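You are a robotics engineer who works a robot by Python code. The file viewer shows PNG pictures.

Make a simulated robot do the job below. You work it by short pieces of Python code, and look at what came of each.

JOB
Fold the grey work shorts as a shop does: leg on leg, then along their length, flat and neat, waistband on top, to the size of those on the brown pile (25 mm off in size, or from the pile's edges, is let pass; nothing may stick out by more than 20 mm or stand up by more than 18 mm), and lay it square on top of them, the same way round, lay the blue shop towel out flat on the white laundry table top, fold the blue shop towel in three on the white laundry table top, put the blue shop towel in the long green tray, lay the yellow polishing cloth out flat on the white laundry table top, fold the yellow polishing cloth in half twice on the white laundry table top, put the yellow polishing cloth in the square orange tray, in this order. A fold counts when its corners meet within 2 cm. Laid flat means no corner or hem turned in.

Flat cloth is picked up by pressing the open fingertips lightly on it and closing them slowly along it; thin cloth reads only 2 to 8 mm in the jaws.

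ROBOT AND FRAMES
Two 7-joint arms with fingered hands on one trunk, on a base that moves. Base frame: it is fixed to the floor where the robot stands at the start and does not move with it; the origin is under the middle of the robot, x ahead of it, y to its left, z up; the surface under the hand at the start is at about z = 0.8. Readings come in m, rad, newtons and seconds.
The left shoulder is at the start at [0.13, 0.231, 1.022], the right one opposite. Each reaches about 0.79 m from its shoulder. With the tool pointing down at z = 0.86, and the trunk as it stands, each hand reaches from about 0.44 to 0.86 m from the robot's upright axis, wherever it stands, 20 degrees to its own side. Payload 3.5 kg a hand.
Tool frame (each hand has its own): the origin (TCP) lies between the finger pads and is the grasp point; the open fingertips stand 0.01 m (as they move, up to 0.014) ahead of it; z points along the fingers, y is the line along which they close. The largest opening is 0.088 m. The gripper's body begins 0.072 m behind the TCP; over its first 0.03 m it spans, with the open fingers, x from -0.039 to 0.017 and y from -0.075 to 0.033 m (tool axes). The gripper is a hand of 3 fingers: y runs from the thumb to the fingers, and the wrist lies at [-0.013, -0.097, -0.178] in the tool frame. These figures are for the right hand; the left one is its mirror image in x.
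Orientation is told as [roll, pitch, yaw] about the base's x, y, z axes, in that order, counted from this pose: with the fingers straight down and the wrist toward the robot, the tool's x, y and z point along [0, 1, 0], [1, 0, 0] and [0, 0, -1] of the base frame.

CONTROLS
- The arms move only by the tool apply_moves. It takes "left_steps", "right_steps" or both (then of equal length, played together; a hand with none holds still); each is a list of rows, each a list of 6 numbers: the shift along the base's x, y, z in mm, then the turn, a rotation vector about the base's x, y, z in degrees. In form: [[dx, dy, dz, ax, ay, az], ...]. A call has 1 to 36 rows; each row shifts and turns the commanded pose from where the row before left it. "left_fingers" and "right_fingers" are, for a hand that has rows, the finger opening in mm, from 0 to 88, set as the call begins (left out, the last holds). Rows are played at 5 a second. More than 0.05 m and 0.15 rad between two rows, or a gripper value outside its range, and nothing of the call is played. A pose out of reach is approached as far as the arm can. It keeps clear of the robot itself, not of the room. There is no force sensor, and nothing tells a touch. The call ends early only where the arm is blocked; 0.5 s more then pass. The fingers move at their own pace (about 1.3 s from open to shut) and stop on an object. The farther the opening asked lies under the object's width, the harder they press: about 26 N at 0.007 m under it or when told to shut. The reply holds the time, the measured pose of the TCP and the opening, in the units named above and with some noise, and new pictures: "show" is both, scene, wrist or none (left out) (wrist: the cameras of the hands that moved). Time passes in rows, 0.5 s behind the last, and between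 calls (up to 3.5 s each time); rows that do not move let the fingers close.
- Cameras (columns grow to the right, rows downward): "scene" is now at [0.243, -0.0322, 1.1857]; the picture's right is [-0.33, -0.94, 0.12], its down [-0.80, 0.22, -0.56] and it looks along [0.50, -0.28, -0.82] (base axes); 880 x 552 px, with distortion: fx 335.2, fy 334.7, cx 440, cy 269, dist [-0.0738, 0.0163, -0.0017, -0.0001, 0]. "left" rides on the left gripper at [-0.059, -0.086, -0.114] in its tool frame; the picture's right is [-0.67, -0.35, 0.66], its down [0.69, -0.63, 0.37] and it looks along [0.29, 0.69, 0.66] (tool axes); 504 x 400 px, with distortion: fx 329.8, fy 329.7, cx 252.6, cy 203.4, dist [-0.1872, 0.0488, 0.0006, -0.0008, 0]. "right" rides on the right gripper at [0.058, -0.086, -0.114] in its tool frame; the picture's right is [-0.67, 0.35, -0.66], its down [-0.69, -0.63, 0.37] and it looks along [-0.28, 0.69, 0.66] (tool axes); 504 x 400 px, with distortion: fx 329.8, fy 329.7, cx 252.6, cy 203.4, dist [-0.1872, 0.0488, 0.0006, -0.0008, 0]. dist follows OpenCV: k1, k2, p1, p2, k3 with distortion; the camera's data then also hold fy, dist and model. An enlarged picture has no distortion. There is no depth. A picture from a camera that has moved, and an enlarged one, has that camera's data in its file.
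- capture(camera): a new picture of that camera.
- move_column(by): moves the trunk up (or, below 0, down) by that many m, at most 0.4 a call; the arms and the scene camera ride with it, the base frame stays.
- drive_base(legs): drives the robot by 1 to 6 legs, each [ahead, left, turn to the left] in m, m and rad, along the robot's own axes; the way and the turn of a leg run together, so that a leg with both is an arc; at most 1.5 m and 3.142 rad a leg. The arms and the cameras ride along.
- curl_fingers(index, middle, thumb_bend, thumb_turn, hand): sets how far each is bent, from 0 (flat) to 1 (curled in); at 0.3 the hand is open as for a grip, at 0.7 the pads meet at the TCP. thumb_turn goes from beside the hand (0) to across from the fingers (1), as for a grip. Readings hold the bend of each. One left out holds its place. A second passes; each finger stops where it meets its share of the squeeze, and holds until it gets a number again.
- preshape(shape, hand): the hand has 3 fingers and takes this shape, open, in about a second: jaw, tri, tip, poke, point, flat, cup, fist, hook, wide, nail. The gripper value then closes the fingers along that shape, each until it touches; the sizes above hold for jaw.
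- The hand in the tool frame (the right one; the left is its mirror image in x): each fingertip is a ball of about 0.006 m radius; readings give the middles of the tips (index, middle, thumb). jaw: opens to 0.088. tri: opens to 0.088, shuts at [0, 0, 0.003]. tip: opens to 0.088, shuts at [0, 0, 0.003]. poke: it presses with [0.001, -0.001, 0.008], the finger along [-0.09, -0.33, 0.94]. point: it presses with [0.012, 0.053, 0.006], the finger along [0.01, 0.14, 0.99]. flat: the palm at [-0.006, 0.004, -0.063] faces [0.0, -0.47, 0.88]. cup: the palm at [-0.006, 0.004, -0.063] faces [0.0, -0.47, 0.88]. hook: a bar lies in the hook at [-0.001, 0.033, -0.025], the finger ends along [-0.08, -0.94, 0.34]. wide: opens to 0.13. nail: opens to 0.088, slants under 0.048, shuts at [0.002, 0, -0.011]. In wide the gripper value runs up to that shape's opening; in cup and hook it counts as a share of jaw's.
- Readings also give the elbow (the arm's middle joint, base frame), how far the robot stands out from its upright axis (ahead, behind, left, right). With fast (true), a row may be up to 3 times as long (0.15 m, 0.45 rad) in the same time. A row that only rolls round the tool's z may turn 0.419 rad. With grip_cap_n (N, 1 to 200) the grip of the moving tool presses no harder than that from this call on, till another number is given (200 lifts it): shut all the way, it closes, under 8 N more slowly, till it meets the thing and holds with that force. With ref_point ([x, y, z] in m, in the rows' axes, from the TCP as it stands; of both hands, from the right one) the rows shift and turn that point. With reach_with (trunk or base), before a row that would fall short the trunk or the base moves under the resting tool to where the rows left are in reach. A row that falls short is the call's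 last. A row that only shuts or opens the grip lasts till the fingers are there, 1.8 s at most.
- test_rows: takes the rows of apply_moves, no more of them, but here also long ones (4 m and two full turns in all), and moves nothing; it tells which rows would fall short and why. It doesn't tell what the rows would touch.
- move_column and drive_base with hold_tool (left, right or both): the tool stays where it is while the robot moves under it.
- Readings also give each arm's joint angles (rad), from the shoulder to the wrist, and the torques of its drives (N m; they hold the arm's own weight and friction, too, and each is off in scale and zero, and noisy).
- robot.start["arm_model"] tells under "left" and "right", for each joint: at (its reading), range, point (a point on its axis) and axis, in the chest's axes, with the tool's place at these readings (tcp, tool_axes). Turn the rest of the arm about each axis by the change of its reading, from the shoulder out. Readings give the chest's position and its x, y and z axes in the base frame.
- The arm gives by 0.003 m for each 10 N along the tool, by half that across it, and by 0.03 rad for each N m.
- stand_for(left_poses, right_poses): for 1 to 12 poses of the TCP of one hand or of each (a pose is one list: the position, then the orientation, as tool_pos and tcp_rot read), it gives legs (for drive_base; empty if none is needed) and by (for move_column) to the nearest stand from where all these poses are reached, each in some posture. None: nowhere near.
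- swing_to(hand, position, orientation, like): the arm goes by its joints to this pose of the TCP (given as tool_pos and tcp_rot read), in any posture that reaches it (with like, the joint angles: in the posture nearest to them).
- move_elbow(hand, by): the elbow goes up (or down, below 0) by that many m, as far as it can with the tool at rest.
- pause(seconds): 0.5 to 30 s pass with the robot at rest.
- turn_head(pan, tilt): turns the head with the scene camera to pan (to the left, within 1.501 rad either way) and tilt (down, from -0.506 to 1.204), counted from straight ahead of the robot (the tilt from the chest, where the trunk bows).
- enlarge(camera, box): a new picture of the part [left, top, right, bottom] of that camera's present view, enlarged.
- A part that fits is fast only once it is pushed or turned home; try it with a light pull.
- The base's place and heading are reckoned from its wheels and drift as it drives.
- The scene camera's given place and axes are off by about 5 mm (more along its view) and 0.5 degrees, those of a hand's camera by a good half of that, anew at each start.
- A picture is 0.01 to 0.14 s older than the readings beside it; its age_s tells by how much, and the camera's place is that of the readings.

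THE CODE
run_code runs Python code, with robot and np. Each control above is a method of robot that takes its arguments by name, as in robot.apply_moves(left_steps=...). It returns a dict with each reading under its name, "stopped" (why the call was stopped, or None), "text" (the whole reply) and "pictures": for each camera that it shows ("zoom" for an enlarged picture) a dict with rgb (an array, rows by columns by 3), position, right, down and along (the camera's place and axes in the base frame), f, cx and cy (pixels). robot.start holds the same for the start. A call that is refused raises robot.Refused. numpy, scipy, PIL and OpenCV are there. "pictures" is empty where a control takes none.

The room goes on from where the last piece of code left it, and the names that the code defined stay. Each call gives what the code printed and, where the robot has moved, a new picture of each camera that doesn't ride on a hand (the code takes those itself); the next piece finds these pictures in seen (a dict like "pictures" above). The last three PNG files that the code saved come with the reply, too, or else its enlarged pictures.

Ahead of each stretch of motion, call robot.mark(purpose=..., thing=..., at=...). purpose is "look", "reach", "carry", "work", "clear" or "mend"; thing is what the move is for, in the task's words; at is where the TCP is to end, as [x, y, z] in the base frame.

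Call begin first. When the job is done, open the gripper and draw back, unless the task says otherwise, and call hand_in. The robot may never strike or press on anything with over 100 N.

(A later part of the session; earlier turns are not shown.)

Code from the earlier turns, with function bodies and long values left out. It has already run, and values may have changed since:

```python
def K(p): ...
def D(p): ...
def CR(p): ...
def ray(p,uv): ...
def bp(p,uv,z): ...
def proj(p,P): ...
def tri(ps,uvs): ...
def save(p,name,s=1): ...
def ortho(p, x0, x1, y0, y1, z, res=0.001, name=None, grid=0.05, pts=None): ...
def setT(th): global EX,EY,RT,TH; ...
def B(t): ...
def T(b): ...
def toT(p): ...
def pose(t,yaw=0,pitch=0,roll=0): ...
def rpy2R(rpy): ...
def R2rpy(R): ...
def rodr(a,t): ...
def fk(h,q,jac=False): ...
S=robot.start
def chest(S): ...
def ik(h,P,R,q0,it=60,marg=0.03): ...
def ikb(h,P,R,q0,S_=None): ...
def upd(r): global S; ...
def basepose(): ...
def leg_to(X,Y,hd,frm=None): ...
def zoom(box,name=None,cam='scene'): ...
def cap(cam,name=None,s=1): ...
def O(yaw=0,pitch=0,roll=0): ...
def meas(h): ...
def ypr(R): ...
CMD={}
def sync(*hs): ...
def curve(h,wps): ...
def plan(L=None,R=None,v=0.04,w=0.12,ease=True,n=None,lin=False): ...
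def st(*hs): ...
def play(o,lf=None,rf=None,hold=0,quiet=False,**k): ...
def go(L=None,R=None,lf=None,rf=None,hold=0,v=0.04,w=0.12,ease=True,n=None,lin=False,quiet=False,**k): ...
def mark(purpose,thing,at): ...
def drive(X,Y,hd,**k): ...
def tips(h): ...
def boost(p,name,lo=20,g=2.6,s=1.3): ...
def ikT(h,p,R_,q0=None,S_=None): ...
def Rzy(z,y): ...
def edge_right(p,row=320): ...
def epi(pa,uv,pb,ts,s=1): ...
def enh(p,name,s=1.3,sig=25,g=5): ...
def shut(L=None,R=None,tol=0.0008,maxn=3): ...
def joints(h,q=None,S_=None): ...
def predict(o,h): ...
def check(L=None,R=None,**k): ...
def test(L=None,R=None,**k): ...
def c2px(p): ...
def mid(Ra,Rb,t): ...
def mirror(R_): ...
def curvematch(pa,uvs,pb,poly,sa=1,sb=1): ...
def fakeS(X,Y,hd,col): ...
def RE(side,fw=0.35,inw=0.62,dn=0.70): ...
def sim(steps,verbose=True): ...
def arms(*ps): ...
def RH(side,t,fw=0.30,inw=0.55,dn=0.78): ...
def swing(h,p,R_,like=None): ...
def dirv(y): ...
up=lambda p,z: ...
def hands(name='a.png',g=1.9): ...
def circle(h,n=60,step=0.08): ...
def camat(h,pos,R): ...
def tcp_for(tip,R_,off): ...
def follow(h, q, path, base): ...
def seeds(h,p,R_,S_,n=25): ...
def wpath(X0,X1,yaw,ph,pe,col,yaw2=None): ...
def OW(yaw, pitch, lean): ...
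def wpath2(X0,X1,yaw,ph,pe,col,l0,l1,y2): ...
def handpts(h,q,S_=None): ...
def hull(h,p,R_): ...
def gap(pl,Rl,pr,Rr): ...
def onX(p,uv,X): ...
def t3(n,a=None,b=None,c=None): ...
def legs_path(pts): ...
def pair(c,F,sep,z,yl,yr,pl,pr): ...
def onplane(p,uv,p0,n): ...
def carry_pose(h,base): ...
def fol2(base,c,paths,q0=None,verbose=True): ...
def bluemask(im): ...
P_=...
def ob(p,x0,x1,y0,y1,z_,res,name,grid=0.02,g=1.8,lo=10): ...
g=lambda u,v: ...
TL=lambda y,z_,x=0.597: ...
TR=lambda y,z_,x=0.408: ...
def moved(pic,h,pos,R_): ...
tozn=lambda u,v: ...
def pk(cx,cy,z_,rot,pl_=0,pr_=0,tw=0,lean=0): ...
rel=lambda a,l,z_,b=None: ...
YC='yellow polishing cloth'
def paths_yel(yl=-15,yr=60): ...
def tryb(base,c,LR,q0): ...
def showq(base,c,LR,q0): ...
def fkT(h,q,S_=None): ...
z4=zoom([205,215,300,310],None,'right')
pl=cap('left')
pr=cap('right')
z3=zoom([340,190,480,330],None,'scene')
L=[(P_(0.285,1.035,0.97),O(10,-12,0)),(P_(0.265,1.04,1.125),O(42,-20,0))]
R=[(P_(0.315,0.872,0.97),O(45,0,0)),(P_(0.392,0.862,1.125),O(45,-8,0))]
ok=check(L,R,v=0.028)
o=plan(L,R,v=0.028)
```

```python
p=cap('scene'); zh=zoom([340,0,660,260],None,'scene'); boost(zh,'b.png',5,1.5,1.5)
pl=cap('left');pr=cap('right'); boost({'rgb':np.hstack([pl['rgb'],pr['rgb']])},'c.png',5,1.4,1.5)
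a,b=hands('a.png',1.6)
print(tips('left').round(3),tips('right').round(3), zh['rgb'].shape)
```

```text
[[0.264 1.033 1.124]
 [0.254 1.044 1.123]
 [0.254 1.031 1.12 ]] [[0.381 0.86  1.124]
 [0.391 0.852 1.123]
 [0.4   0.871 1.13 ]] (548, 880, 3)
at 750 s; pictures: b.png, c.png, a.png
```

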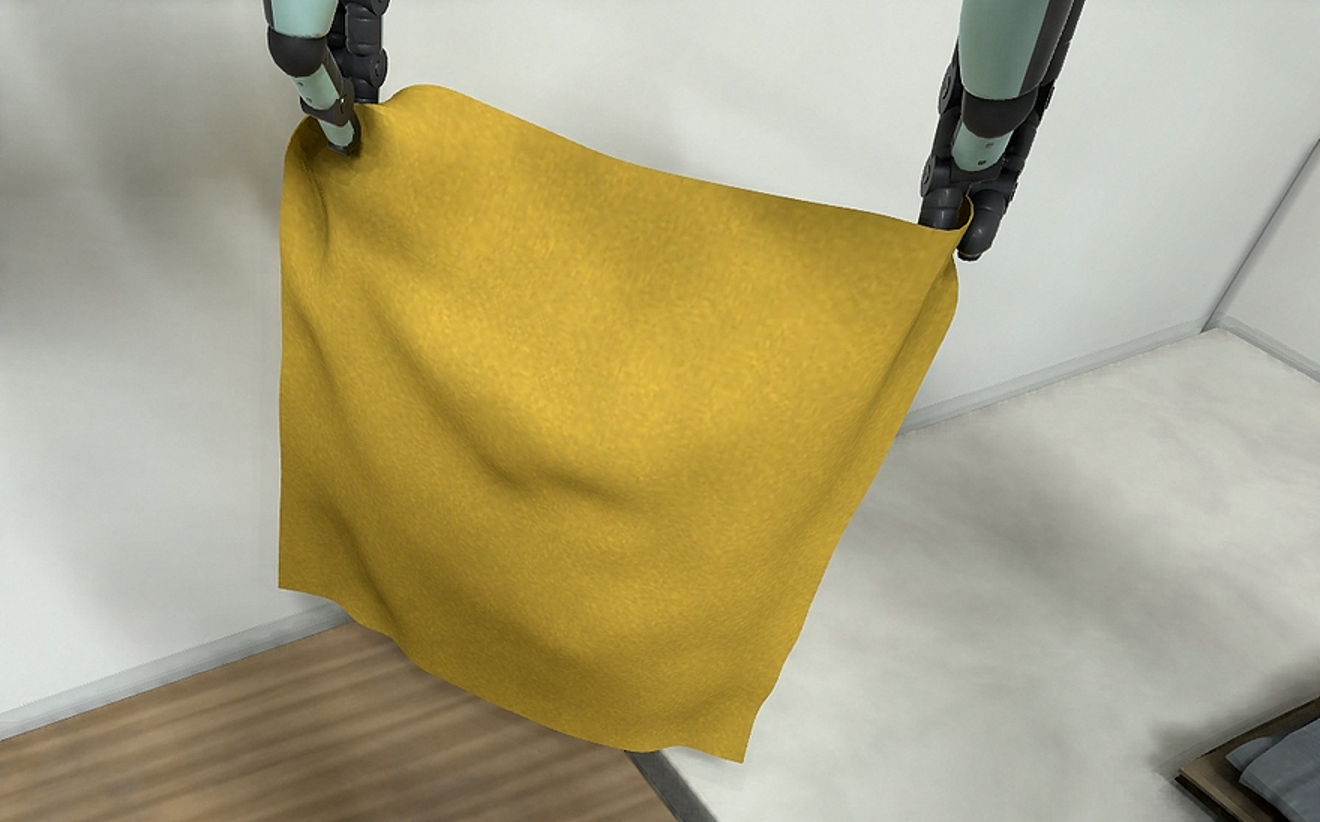

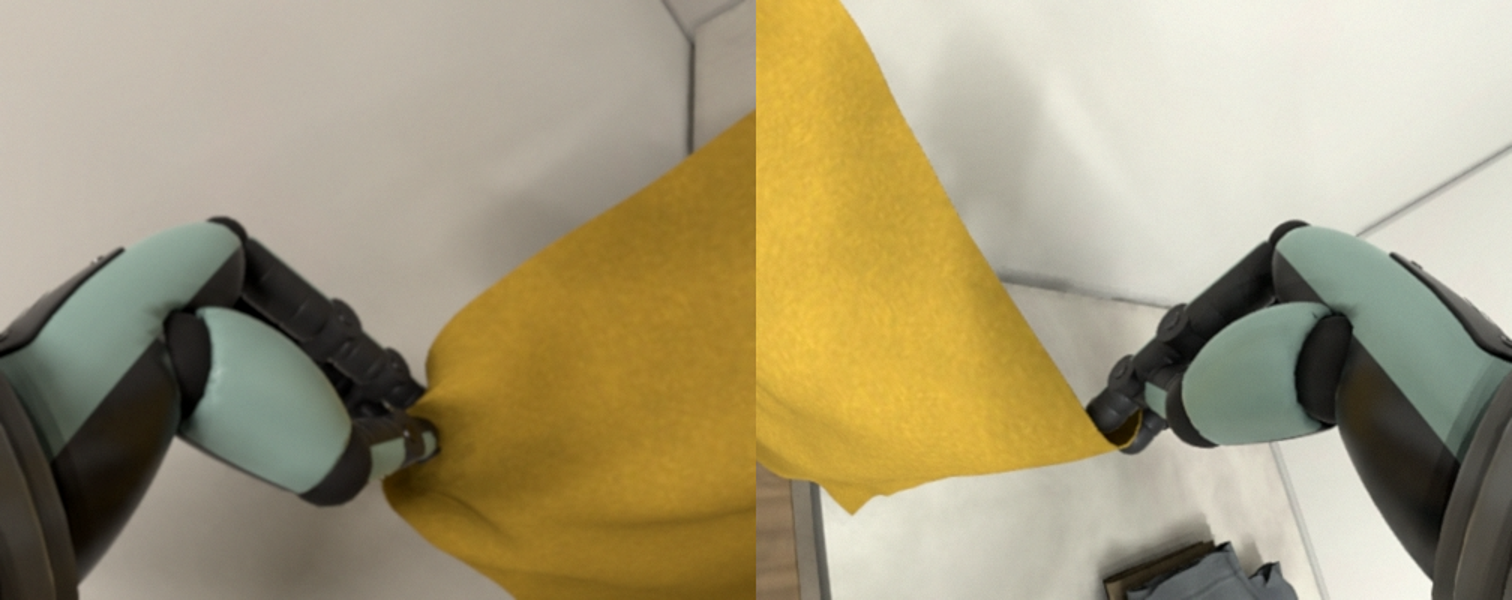

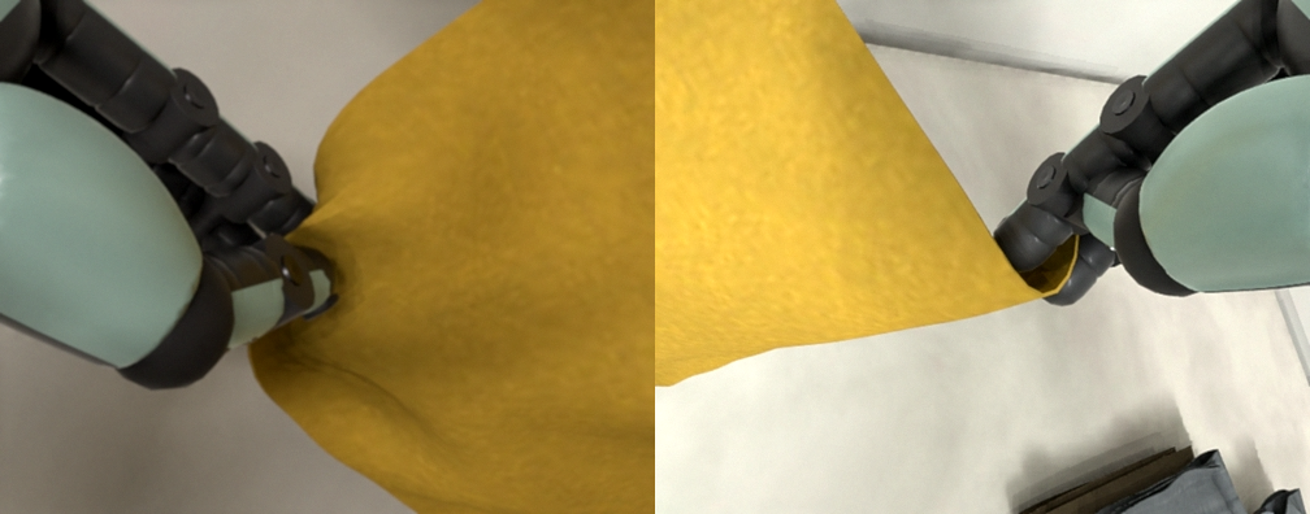

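```python
X4,e=tri([zh,pr],[np.array([744,763])/1.5,np.array([853-756,516])/1.5]); print('Y4',X4.round(4),e)
tl=tips('left')[2]; tr=tips('right')[2]
d=(tr-tl); d[2]=0; d/=np.linalg.norm(d); nrm=np.array([-d[1],d[0],0]); print(d,nrm)
for off in (-0.01,0,0.01):
    out=[]
    for u in [(278,587),(744,763),(420,85),(286,150),(958,290)]:
        rr=ray(zh,np.array(u)/1.5)[0]; c=np.array(zh['position']); s=((tl+nrm*off-c)@nrm)/(rr@nrm); X=c+s*rr; out.append((round(float((X-tl)@d),3),round(float(X[2]),3)))
    print(off,out)
print((X4-tl)@d,(X4-tl)@nrm,(tr-tl)@d)
```

```text
Y4 [0.3978 0.8706 0.839 ] [1.4814601901274183, 1.136818298235082]
[ 0.6757 -0.7372  0.    ] [0.7372 0.6757 0.    ]
-0.01 [(-0.061, 0.894), (0.213, 0.848), (0.035, 1.14), (-0.019, 1.114), (0.227, 1.103)]
0 [(-0.067, 0.884), (0.214, 0.837), (0.031, 1.137), (-0.025, 1.11), (0.228, 1.099)]
0.01 [(-0.074, 0.874), (0.215, 0.825), (0.027, 1.133), (-0.03, 1.106), (0.229, 1.094)]
0.2152988600061825 -0.001903299018396228 0.21638734074947868
at 750 s; pictures: none, as the robot has not moved
```

```python
Ls=(P_(0.39,1.05,1.066),O(30,-20,0)); Rs_=(P_(0.378,0.812,1.103),O(32,-8,0))
LD=[Ls,(P_(0.44,1.05,1.032),O(28,-20,0)),(P_(0.536,1.05,0.955),O(26,-20,0)),(P_(0.642,1.05,0.863),O(25,-20,0)),(P_(0.688,1.05,0.836),O(25,-20,0))]
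RD=[Rs_,(P_(0.42,0.813,1.068),O(26,-8,0)),(P_(0.515,0.814,0.99),O(15,-8,0)),(P_(0.625,0.815,0.893),O(5,-8,0)),(P_(0.706,0.815,0.83),O(0,-8,0))]
print(check([Ls],[Rs_],v=0.025))
o=plan([Ls],[Rs_],v=0.025); qe={h:predict(o,h)[1] for h in o}
for Bq in [(0.125,0.50,20),(0.125,0.50,15),(0.125,0.51,25)]:
    q=dict(qe); okk=True; 
    for t in np.linspace(0,1,9)[1:]:
        bb=np.array(basepose())*(1-t)+np.array(Bq)*t
        for h,ps in (('left',Ls),('right',Rs_)):
            q[h],k_=ikT(h,*ps,q[h],fakeS(*bb,0.068)); okk&=k_
    print(Bq,okk); showq(Bq,0.068,(LD,RD),q)
print(S['chest position'])
```

```text
left model ok True min elbow [-0.027  0.93   1.163] min wrist z 1.17 q_end [ 1.94  0.55 -1.3   1.11  1.49 -0.93  0.86]
right model ok True min elbow [0.497 0.549 1.243] min wrist z 1.227 q_end [ 2.31  1.19 -1.51  2.12  2.17 -2.16  2.6 ]
7 rows: every row is in reach
True
(0.125, 0.5, 20) True
(0.125, 0.5, 20) 0.068 [('l', 4, [0.17, 1.09, 1.05]), ('r', 4, [0.4, 1.06, 0.8])]
    l [ 1.78  2.33 -1.36  2.37  1.53 -0.97  1.15] el [-0.03  0.98  1.18] wr [0.25 0.98 1.2 ]
    l [ 1.74  2.14 -1.44  2.3   1.3  -0.91  1.3 ] el [0.01 1.01 1.18] wr [0.3  0.99 1.17]
    l [ 1.65  1.76 -1.56  2.08  0.92 -0.85  1.58] el [0.12 1.05 1.17] wr [0.39 0.99 1.09]
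    l [ 1.53  1.33 -1.59  1.65  0.69 -0.75  1.7 ] el [0.24 1.04 1.11] wr [0.5 1.  1. ]
    l [ 1.52  1.16 -1.6   1.41  0.69 -0.68  1.66] el [0.28 1.02 1.09] wr [0.54 1.   0.97]
    r [ 2.48  0.2  -1.21  1.61  2.07 -2.02  2.44] el [0.46 0.51 1.27] wr [0.28 0.74 1.27]
    r [ 2.41  0.21 -1.3   1.61  2.   -2.01  2.49] el [0.48 0.51 1.25] wr [0.32 0.75 1.23]
    r [ 2.21  0.21 -1.45  1.52  1.82 -1.95  2.51] el [0.51 0.51 1.2 ] wr [0.4  0.77 1.15]
    r [ 1.96  0.15 -1.55  1.2   1.54 -1.78  2.37] el [0.53 0.51 1.12] wr [0.51 0.79 1.06]
    r [ 1.82  0.   -1.59  0.71  1.37 -1.52  2.08] el [0.51 0.53 1.06] wr [0.59 0.8  0.99]
(0.125, 0.5, 15) True
(0.125, 0.5, 15) 0.068 [('l', 4, [0.14, 1.11, 1.05]), ('r', 3, None)]
    l [ 1.79  2.5  -1.38  2.39  1.58 -0.94  1.06] el [-0.03  0.96  1.18] wr [0.25 0.98 1.2 ]
    l [ 1.76  2.31 -1.49  2.34  1.33 -0.88  1.23] el [0.01 1.   1.18] wr [0.3  0.99 1.17]
    l [ 1.71  1.92 -1.67  2.14  0.89 -0.81  1.59] el [0.12 1.04 1.17] wr [0.39 0.99 1.09]
    l [ 1.58  1.48 -1.73  1.73  0.62 -0.72  1.83] el [0.25 1.04 1.13] wr [0.5 1.  1. ]
    l [ 1.56  1.3  -1.73  1.51  0.61 -0.66  1.82] el [0.29 1.03 1.11] wr [0.54 1.   0.97]
(0.125, 0.51, 25) True
(0.125, 0.51, 25) 0.068 [('l', 4, [0.18, 1.07, 1.06]), ('r', 4, [0.38, 1.07, 0.8])]
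    l [ 1.8   2.15 -1.33  2.36  1.49 -1.03  1.26] el [-0.03  1.01  1.19] wr [0.25 0.98 1.2 ]
    l [ 1.75  1.97 -1.4   2.29  1.28 -0.98  1.39] el [0.02 1.04 1.18] wr [0.3  0.99 1.17]
    l [ 1.63  1.6  -1.48  2.04  0.95 -0.93  1.58] el [0.12 1.06 1.15] wr [0.39 0.99 1.09]
    l [ 1.53  1.18 -1.51  1.59  0.75 -0.8   1.62] el [0.23 1.05 1.09] wr [0.5 1.  1. ]
    l [ 1.52  1.   -1.53  1.33  0.74 -0.71  1.56] el [0.28 1.02 1.07] wr [0.54 1.   0.97]
    r [ 2.49  0.31 -1.26  1.73  2.13 -2.04  2.53] el [0.47 0.52 1.29] wr [0.28 0.74 1.27]
    r [ 2.41  0.33 -1.34  1.74  2.06 -2.03  2.59] el [0.49 0.52 1.27] wr [0.32 0.75 1.23]
    r [ 2.21  0.35 -1.49  1.67  1.87 -1.98  2.62] el [0.53 0.52 1.21] wr [0.4  0.77 1.15]
    r [ 1.95  0.32 -1.59  1.39  1.59 -1.85  2.5 ] el [0.56 0.52 1.13] wr [0.51 0.79 1.06]
    r [ 1.8   0.23 -1.61  1.02  1.39 -1.63  2.27] el [0.56 0.53 1.07] wr [0.59 0.8  0.99]
[0.45, 0.2223, 1.0868]
at 750 s; pictures: scene
```

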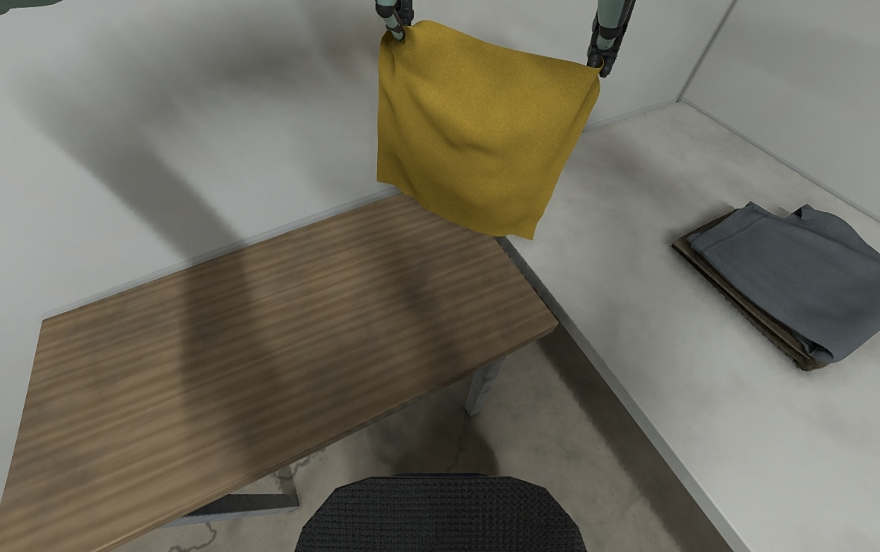

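```python
def raise_el(h,ps,q,S_,dz):
    z0=joints(h,q,S_)[3,2]; best=q
    for i in range(60):
        q2=best.copy(); q2[2]-=0.03*np.sign(dz); q2,ok=ikT(h,*ps,q2,S_)
        if not ok: break
        best=q2
        if (joints(h,best,S_)[3,2]-z0)*np.sign(dz)>=abs(dz): break
    return best
for Bq,dz in [((0.125,0.48,23),0),((0.125,0.48,23),0.06),((0.125,0.50,23),0.06)]:
    q=dict(qe); okk=True
    if dz: q['left']=raise_el('left',Ls,q['left'],S,dz); print(q['left'].round(2),joints('left',q['left'])[3].round(2))
    for t in np.linspace(0,1,9)[1:]:
        bb=np.array(basepose())*(1-t)+np.array(Bq)*t
        for h,ps in (('left',Ls),('right',Rs_)):
            q[h],k_=ikT(h,*ps,q[h],fakeS(*bb,0.068)); okk&=k_
    print(Bq,okk); showq(Bq,0.068,(LD+[(P_(0.57,1.05,0.9),O(0,0,0)),(P_(0.57,1.05,0.807),O(0,0,0))],RD+[(P_(0.57,0.81,0.9),O(0,0,0)),(P_(0.57,0.81,0.807),O(0,0,0))]),q)
# wall corner from bearings
def bearing(p_,uv): d=ray(p_,np.array(uv,float))[0]; return np.array(p_['position'])[:2],d[:2]/np.linalg.norm(d[:2])
for p_,uv in ((p,(681,98)),(p,(733,3)),(pl,(691/1.5,50/1.5)),(pl,(690/1.5,148/1.5)),(pr,((1360-756)/1.5,233/1.5)),(pr,((1508-756)/1.5,148/1.5))):
    c,d=bearing(p_,uv); print(c.round(3),np.degrees(np.arctan2(d[1],d[0])).round(2),[round(float(c[1]+d[1]/d[0]*(x-c[0])),3) for x in (1.05,1.1,1.15)])
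```

```text
(0.125, 0.48, 23) True
(0.125, 0.48, 23) 0.068 [('l', 6, [0.26, 1.07, 1.06]), ('r', 6, [0.4, 1.06, 0.8])]
    l [ 1.76  2.23 -1.35  2.28  1.52 -0.93  1.11] el [-0.03  0.97  1.19] wr [0.25 0.98 1.2 ]
    l [ 1.71  2.05 -1.41  2.21  1.31 -0.87  1.24] el [0.01 1.   1.18] wr [0.3  0.99 1.17]
    l [ 1.62  1.68 -1.5   1.98  0.96 -0.81  1.48] el [0.12 1.03 1.16] wr [0.39 0.99 1.09]
    l [ 1.51  1.25 -1.53  1.54  0.75 -0.69  1.56] el [0.23 1.02 1.1 ] wr [0.5 1.  1. ]
    l [ 1.51  1.07 -1.55  1.28  0.76 -0.61  1.49] el [0.28 1.   1.07] wr [0.54 1.   0.97]
    l [ 1.81  1.41 -1.8   1.47  2.11 -0.7   0.1 ] el [0.2  1.02 1.16] wr [0.47 1.06 1.08]
    l [ 1.63  1.3  -1.82  1.4   2.03 -0.48  0.02] el [0.22 1.02 1.12] wr [0.47 1.06 0.98]
    r [ 2.47  0.19 -1.23  1.55  2.07 -2.03  2.43] el [0.46 0.51 1.27] wr [0.28 0.74 1.27]
    r [ 2.4   0.2  -1.32  1.56  2.01 -2.02  2.49] el [0.48 0.51 1.25] wr [0.32 0.75 1.23]
    r [ 2.2   0.21 -1.46  1.47  1.82 -1.96  2.51] el [0.51 0.51 1.2 ] wr [0.4  0.77 1.15]
    r [ 1.96  0.16 -1.56  1.15  1.56 -1.79  2.37] el [0.53 0.51 1.12] wr [0.51 0.79 1.06]
    r [ 1.81 -0.   -1.59  0.65  1.38 -1.51  2.07] el [0.51 0.53 1.06] wr [0.59 0.8  0.99]
    r [ 1.97  0.13 -1.47  1.2   1.77 -1.97  2.55] el [0.53 0.52 1.12] wr [0.47 0.8  1.08]
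    r [ 1.81  0.04 -1.56  1.12  1.57 -1.82  2.52] el [0.52 0.52 1.06] wr [0.47 0.8  0.98]
[ 2.19  0.56 -1.79  1.11  1.76 -0.61  0.84] [-0.02  0.91  1.22]
(0.125, 0.48, 23) True
(0.125, 0.48, 23) 0.068 [('l', 6, [0.03, 1.13, 1.06]), ('r', 6, [0.4, 1.06, 0.8])]
    l [ 2.66  2.27 -2.09  2.27  1.52 -1.26  1.09] el [-0.02  0.99  1.11] wr [0.25 0.98 1.2 ]
    l [ 2.64  2.09 -2.28  2.2   1.3  -1.01  1.19] el [0.01 1.01 1.15] wr [0.3  0.99 1.17]
    l [ 2.39  1.57 -2.45  1.96  0.74 -0.62  1.79] el [0.14 1.01 1.22] wr [0.39 0.99 1.09]
    l [ 1.96  1.15 -2.24  1.53  0.48 -0.51  2.12] el [0.27 0.99 1.17] wr [0.5 1.  1. ]
    l [ 1.87  0.97 -2.22  1.27  0.5  -0.42  2.12] el [0.31 0.97 1.14] wr [0.54 1.   0.97]
    l [ 2.02  1.36 -2.12  1.46  2.29 -0.57 -0.04] el [0.21 1.01 1.19] wr [0.47 1.06 1.08]
    l [ 1.79  1.26 -2.09  1.4   2.26 -0.36 -0.16] el [0.24 1.01 1.14] wr [0.47 1.06 0.98]
    r [ 2.47  0.19 -1.23  1.55  2.07 -2.03  2.43] el [0.46 0.51 1.27] wr [0.28 0.74 1.27]
    r [ 2.4   0.2  -1.32  1.56  2.01 -2.02  2.49] el [0.48 0.51 1.25] wr [0.32 0.75 1.23]
    r [ 2.2   0.21 -1.46  1.47  1.82 -1.96  2.51] el [0.51 0.51 1.2 ] wr [0.4  0.77 1.15]
    r [ 1.96  0.16 -1.56  1.15  1.56 -1.79  2.37] el [0.53 0.51 1.12] wr [0.51 0.79 1.06]
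    r [ 1.81 -0.   -1.59  0.65  1.38 -1.51  2.07] el [0.51 0.53 1.06] wr [0.59 0.8  0.99]
    r [ 1.97  0.13 -1.47  1.2   1.77 -1.97  2.55] el [0.53 0.52 1.12] wr [0.47 0.8  1.08]
    r [ 1.81  0.04 -1.56  1.12  1.57 -1.82  2.52] el [0.52 0.52 1.06] wr [0.47 0.8  0.98]
[ 2.19  0.56 -1.79  1.11  1.76 -0.61  0.84] [-0.02  0.91  1.22]
(0.125, 0.5, 23) True
(0.125, 0.5, 23) 0.068 [('l', 6, [0.03, 1.13, 1.06]), ('r', 6, [0.4, 1.07, 0.8])]
    l [ 2.68  2.27 -2.09  2.34  1.51 -1.31  1.17] el [-0.02  1.02  1.11] wr [0.25 0.98 1.2 ]
    l [ 2.66  2.08 -2.3   2.26  1.28 -1.07  1.28] el [0.02 1.03 1.15] wr [0.3  0.99 1.17]
    l [ 2.41  1.55 -2.46  2.02  0.72 -0.68  1.87] el [0.14 1.03 1.23] wr [0.39 0.99 1.09]
    l [ 1.99  1.13 -2.26  1.59  0.49 -0.58  2.18] el [0.27 1.01 1.18] wr [0.5 1.  1. ]
    l [ 1.9   0.96 -2.24  1.34  0.5  -0.48  2.18] el [0.32 0.99 1.15] wr [0.54 1.   0.97]
    l [ 2.09  1.35 -2.2   1.54  2.22 -0.51  0.05] el [0.21 1.03 1.2 ] wr [0.47 1.06 1.08]
    l [ 1.87  1.24 -2.19  1.47  2.15 -0.29 -0.03] el [0.24 1.03 1.15] wr [0.47 1.06 0.98]
    r [ 2.48  0.25 -1.24  1.65  2.1  -2.03  2.48] el [0.47 0.52 1.28] wr [0.28 0.74 1.27]
    r [ 2.41  0.26 -1.32  1.66  2.03 -2.02  2.53] el [0.49 0.52 1.26] wr [0.32 0.75 1.23]
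    r [ 2.21  0.27 -1.47  1.58  1.84 -1.97  2.56] el [0.52 0.52 1.2 ] wr [0.4  0.77 1.15]
    r [ 1.96  0.23 -1.57  1.28  1.57 -1.82  2.43] el [0.55 0.51 1.12] wr [0.51 0.79 1.06]
    r [ 1.81  0.12 -1.6   0.86  1.38 -1.57  2.18] el [0.53 0.53 1.07] wr [0.59 0.8  0.99]
    r [ 1.97  0.2  -1.49  1.33  1.79 -1.98  2.61] el [0.54 0.52 1.13] wr [0.47 0.8  1.08]
    r [ 1.81  0.12 -1.58  1.25  1.58 -1.85  2.59] el [0.53 0.53 1.07] wr [0.47 0.8  0.98]
[0.092 0.633] 24.71 [1.074, 1.097, 1.12]
[0.092 0.633] 25.02 [1.081, 1.104, 1.127]
[0.216 0.915] 12.83 [1.105, 1.117, 1.128]
[0.216 0.915] 18.62 [1.196, 1.213, 1.23]
[0.278 0.833] 18.38 [1.09, 1.106, 1.123]
[0.278 0.833] 18.25 [1.088, 1.104, 1.121]
at 750 s; pictures: none, as the robot has not moved
```

```python
mark('carry',YC,P_(0.70,0.93,0.83))
Lm=(P_(0.325,1.05,1.10),O(36,-20,0)); Rm=(P_(0.39,0.832,1.118),O(39,-8,0))
print(np.linalg.norm(Lm[0]-Rm[0]),np.linalg.norm(Ls[0]-Rs_[0]),np.linalg.norm(CMD['left'][0]-CMD['right'][0]))
Ls=(P_(0.385,1.047,1.072),O(30,-20,0)); Rs_=(P_(0.375,0.816,1.11),O(33,-8,0))
print(np.linalg.norm(Ls[0]-Rs_[0]))
go([Lm,Ls],[Rm,Rs_],n=10)
drive(0.125,0.485,24,hold_tool='both'); st()
print(T(S['left_elbow']),T(S['right_elbow']))
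```

```text
0.22819509197176008 0.24115762480170513 0.21866183937761055
0.2343181597742693
left at [0.3856 1.0464 1.0712] ypr [ 30.  -19.8   0.3] err [ 0.6 -0.6 -0.8] w 0.0 q [ 1.95  0.59 -1.28  1.18  1.47 -0.97  0.91]
right at [0.3751 0.8164 1.1087] ypr [33.  -7.9  0.1] err [ 0.1  0.4 -1.3] w 0.0001 q [ 2.33  1.18 -1.51  2.11  2.18 -2.15  2.58]
base [ 0.122  0.484 23.47 ]
left at [0.3846 1.0464 1.0715] ypr [ 29.3 -20.1   0.1] err [0. 0. 0.] w 0.0 q [ 1.74  2.2  -1.32  2.31  1.52 -0.96  1.15]
right at [0.3744 0.8157 1.1095] ypr [32.4 -7.7 -0.1] err [0. 0. 0.] w 0.0001 q [ 2.46  0.22 -1.24  1.58  2.08 -2.01  2.42]
[-0.0398  0.982   1.1923] [0.4556 0.5112 1.28  ]
at 759 s; pictures: scene
```

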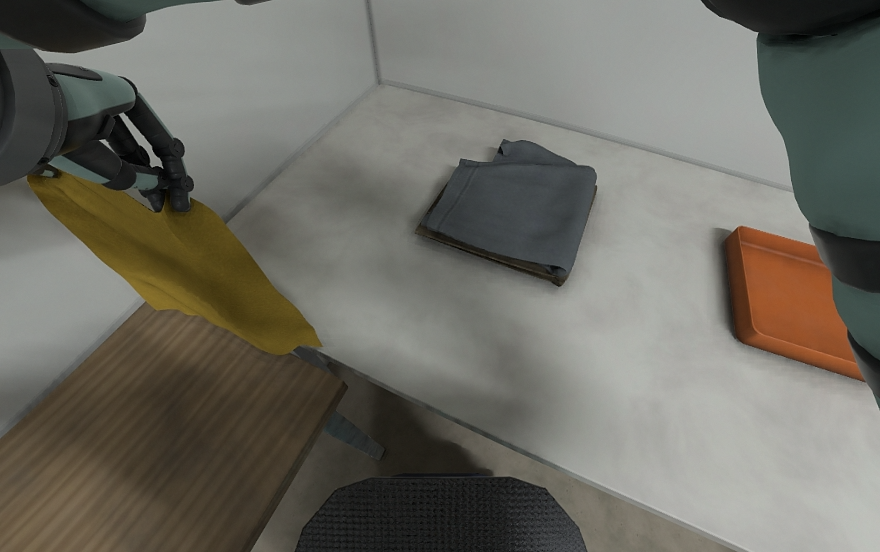

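```python
mark('look',YC,CMD['right'][0])
r=upd(robot.turn_head(pan=0.42,tilt=0.75))
p=cap('scene'); ob(p,0.25,0.95,0.55,1.2,0.80,0.001,'a.png',grid=0.05,g=1.2)
pl=cap('left');pr=cap('right'); boost({'rgb':np.hstack([pl['rgb'],pr['rgb']])},'c.png',5,1.3,1.5)
print(p['position'])
```

```text
[0.2709 0.5932 1.2752]
at 760 s; pictures: scene, a.png, c.png
```

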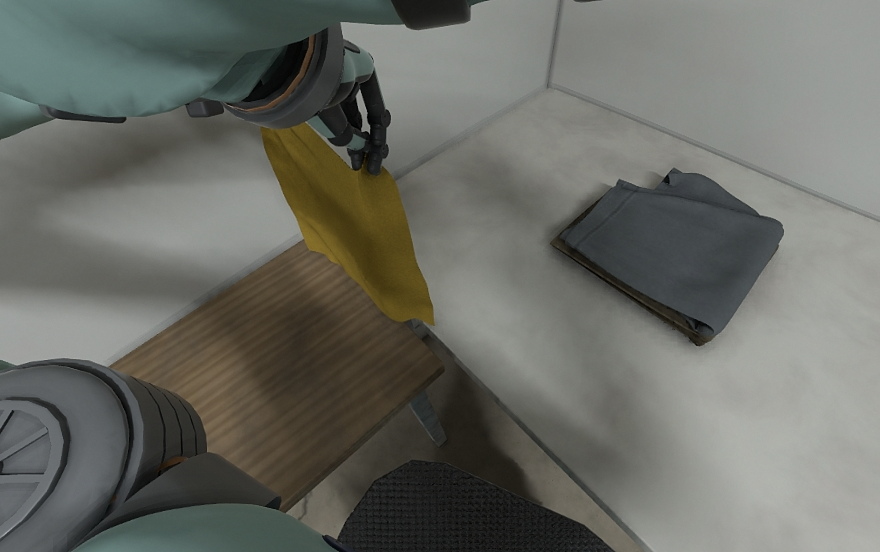

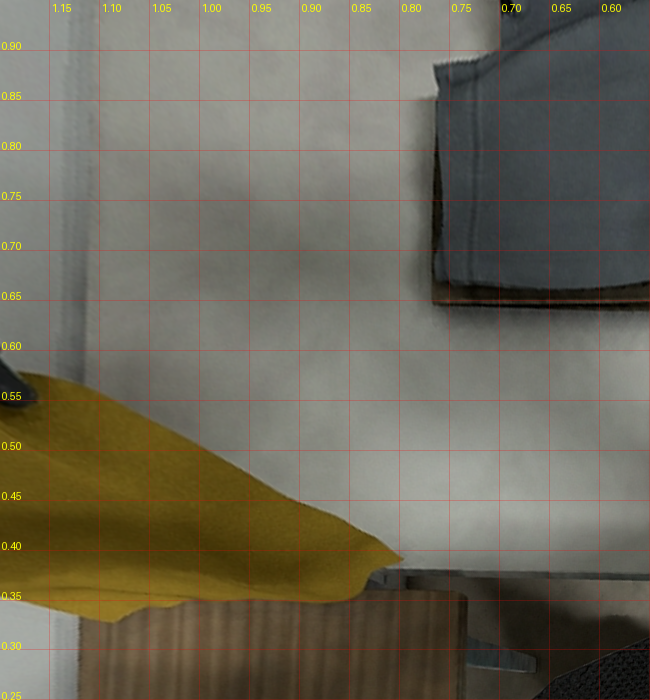

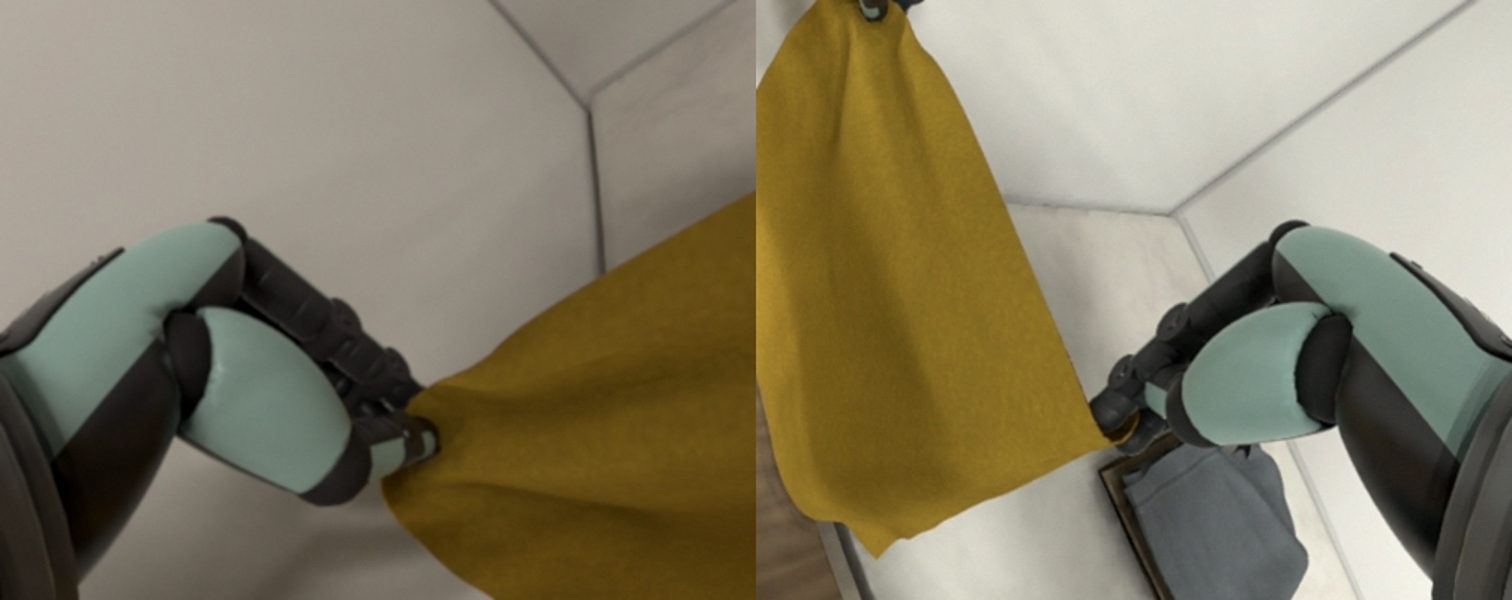

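```python
mark('carry',YC,P_(0.70,0.93,0.83))
LD=[(P_(0.428,1.046,1.04),O(28,-20,0)),(P_(0.52,1.046,0.962),O(26,-19,0)),(P_(0.63,1.045,0.866),O(25,-16,0)),(P_(0.682,1.045,0.836),O(25,-14,0))]
RD=[(P_(0.416,0.816,1.078),O(27,-8,0)),(P_(0.507,0.816,0.998),O(16,-8,0)),(P_(0.62,0.816,0.894),O(5,-8,0)),(P_(0.70,0.815,0.832),O(-2,-8,0))]
print([round(float(np.linalg.norm(a[0]-b[0])),3) for a,b in zip(LD,RD)])
ok=check(LD,RD,v=0.025)
o=plan(LD,RD,v=0.025); J=predict(o,'left')[0]; print(J[:,3,1].max())
if ok: go(LD,RD,v=0.025)
p=cap('scene'); ob(p,0.35,0.8,0.72,1.15,0.802,0.0006,'a.png',grid=0.05,g=1.3)
pl=cap('left');pr=cap('right'); boost({'rgb':np.hstack([pl['rgb'],pr['rgb']])},'c.png',5,1.3,1.5)
```

```text
[0.233, 0.233, 0.231, 0.231]
left model ok True min elbow [0.281 0.996 1.079] min wrist z 0.95 q_end [ 1.53  0.99 -1.55  1.2   1.04 -0.66  1.27]
right model ok True min elbow [0.501 0.539 1.064] min wrist z 0.956 q_end [ 1.79  0.01 -1.62  0.65  1.41 -1.52  2.11]
19 rows: every row is in reach
1.0403313331345458
left at [0.6835 1.0425 0.8342] ypr [ 25.1 -14.4   0. ] err [ 1.5 -2.5 -1.8] w 0.0 q [ 1.5   1.01 -1.51  1.24  1.   -0.69  1.3 ]
right at [0.6976 0.8131 0.8328] ypr [-2.1 -8.  -0.2] err [-2.4 -1.9  0.8] w 0.0001 q [ 1.8   0.04 -1.61  0.73  1.41 -1.57  2.16]
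at 766 s; pictures: scene, a.png, c.png
```

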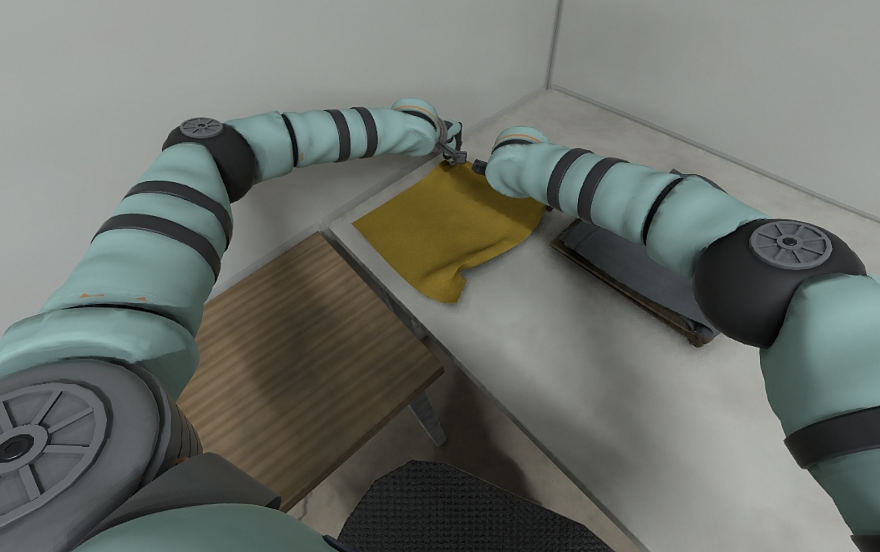

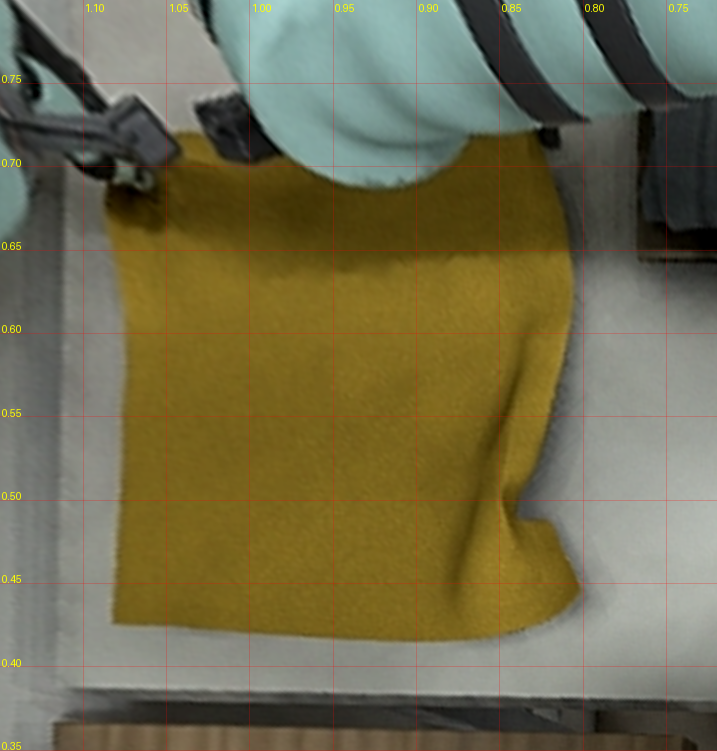

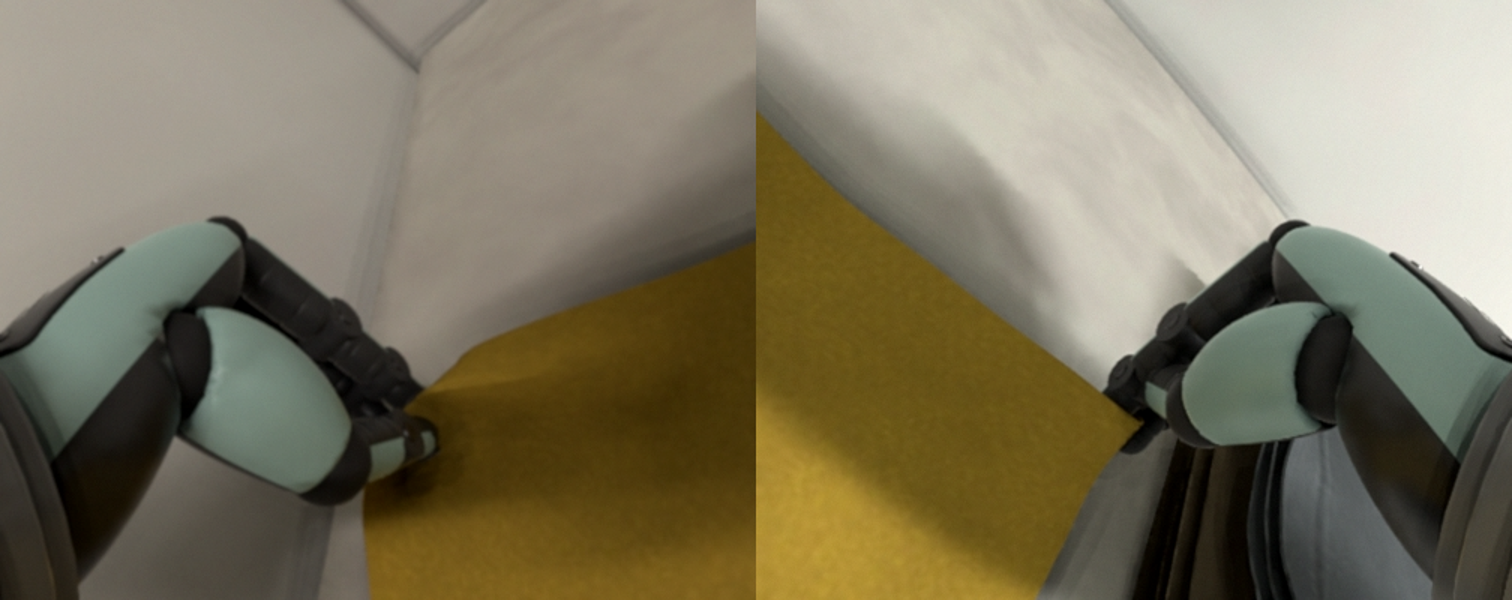

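```python
z5=zoom([400,215,540,320],None,'scene'); boost(z5,'a.png',5,1.7,1.4)
a,b=hands('b.png',1.7)
```

```text
at 769 s; pictures: a.png, b.png
```

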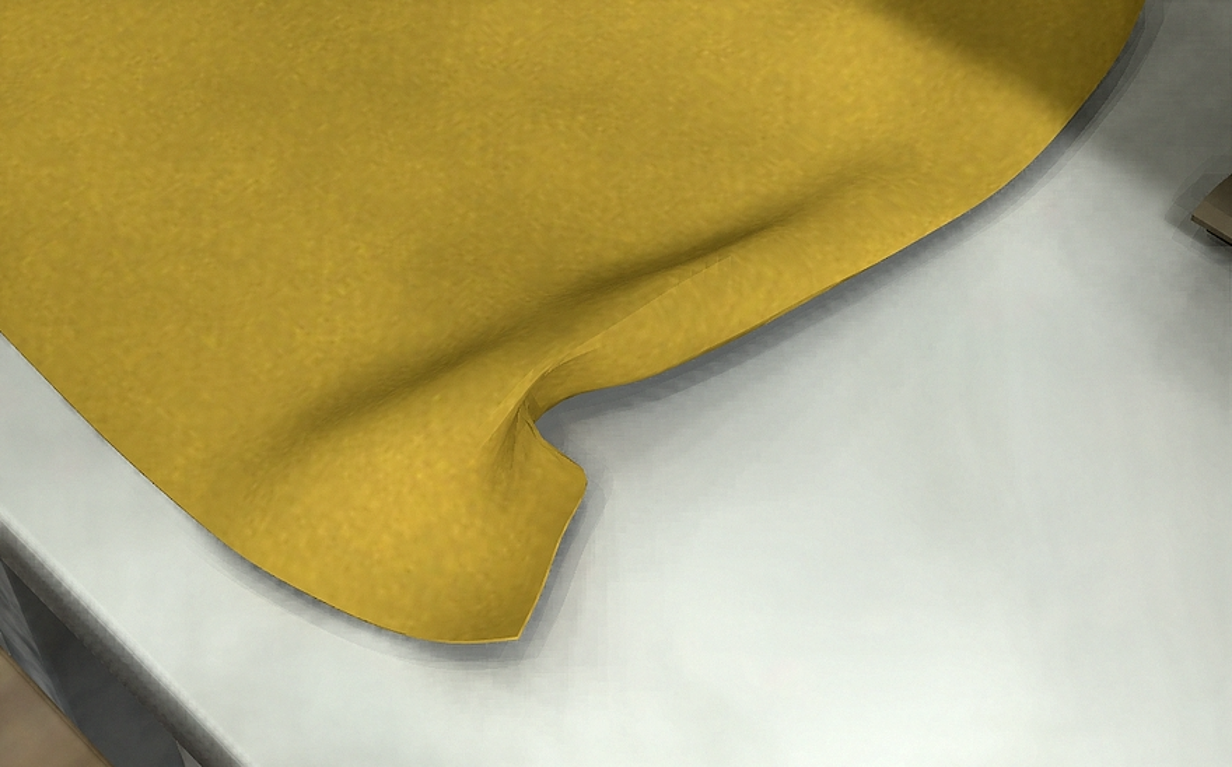

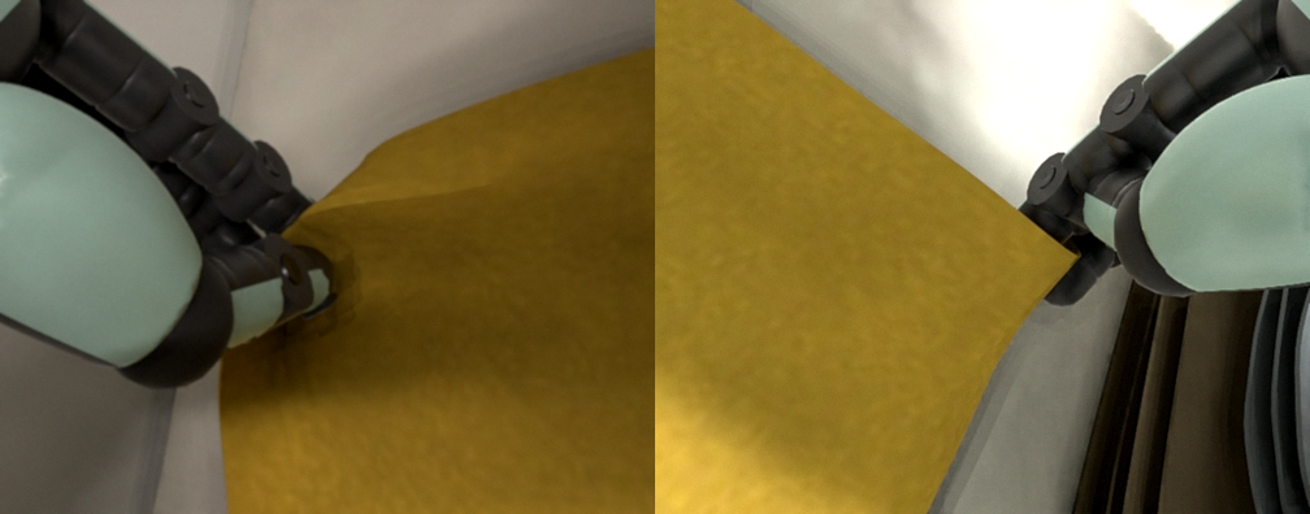

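```python
mark('clear',YC,P_(0.72,0.93,0.88))
L=[(P_(0.697,1.049,0.846),O(25,-14,0)),(P_(0.722,1.052,0.868),O(24,-16,0))]
R=[(P_(0.712,0.814,0.848),O(-2,-12,0)),(P_(0.725,0.813,0.878),O(-2,-16,0))]
ok=check(L,R,n=6)
if ok: go(L,R,lf=18,rf=26,n=6)
p=cap('scene'); ob(p,0.35,0.8,0.72,1.15,0.802,0.0006,'a.png',grid=0.05,g=1.3)
pl=cap('left');pr=cap('right'); boost({'rgb':np.hstack([pl['rgb'],pr['rgb']])},'c.png',5,1.3,1.5)
```

```text
left model ok True min elbow [0.28  0.996 1.076] min wrist z 0.95 q_end [ 1.58  0.89 -1.52  0.98  1.21 -0.61  1.03]
right model ok True min elbow [0.502 0.538 1.063] min wrist z 0.956 q_end [ 1.86  0.05 -1.64  0.7   1.35 -1.57  2.16]
6 rows: every row is in reach
left at [0.7239 1.0482 0.8687] ypr [ 24.  -15.8   0.1] err [ 1.9 -3.8  0.7] w 0.0181 q [ 1.6   0.91 -1.56  1.02  1.2  -0.62  1.08]
right at [0.7259 0.8113 0.8779] ypr [ -2.  -16.3   0. ] err [ 0.9 -1.7 -0.1] w 0.0255 q [ 1.86  0.08 -1.63  0.78  1.35 -1.61  2.2 ]
at 771 s; pictures: scene, a.png, c.png
```

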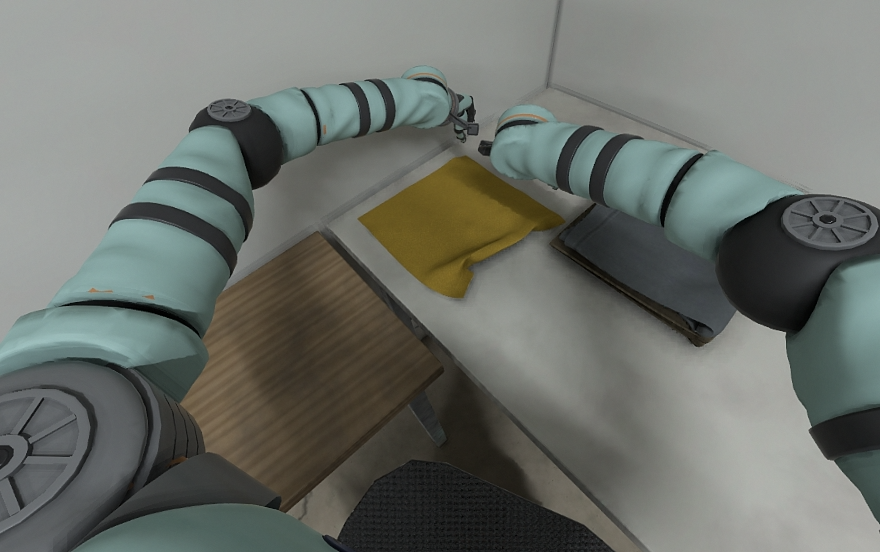

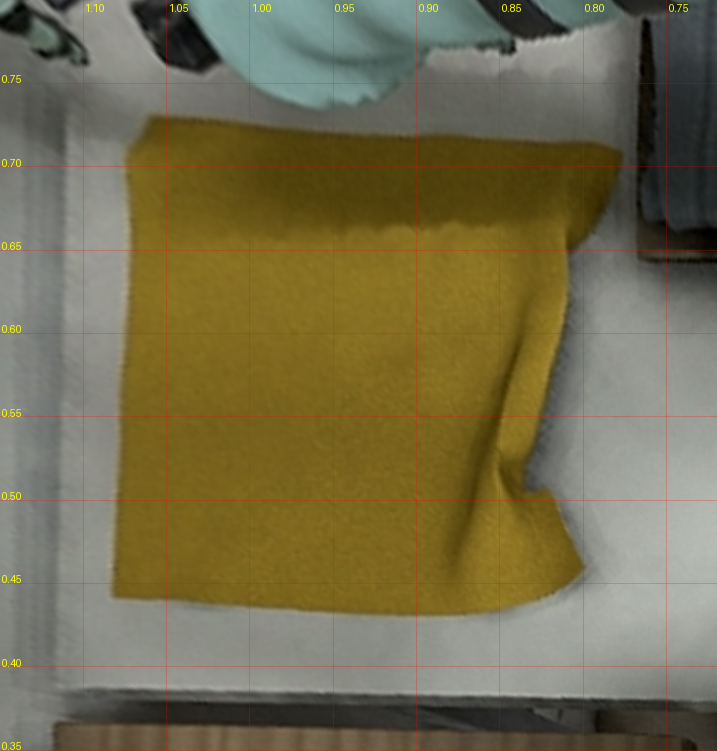

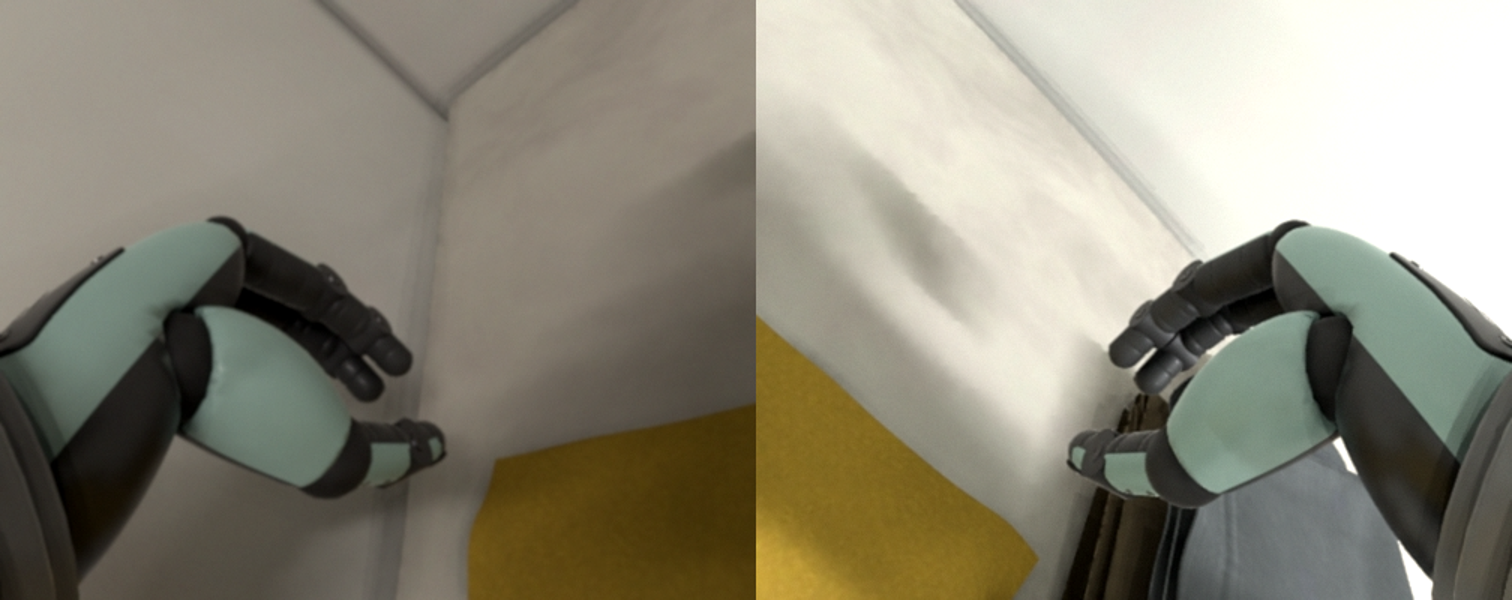

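```python
z5=zoom([400,185,580,315],None,'scene'); boost(z5,'a.png',5,1.8,1.4)
z6=zoom([435,140,495,185],None,'scene'); z7=zoom([285,285,375,375],None,'left')
boost(z6,'b.png',5,2.2,1.0); boost(z7,'c.png',5,2.6,1.4)
```

```text
at 771 s; pictures: a.png, b.png, c.png
```

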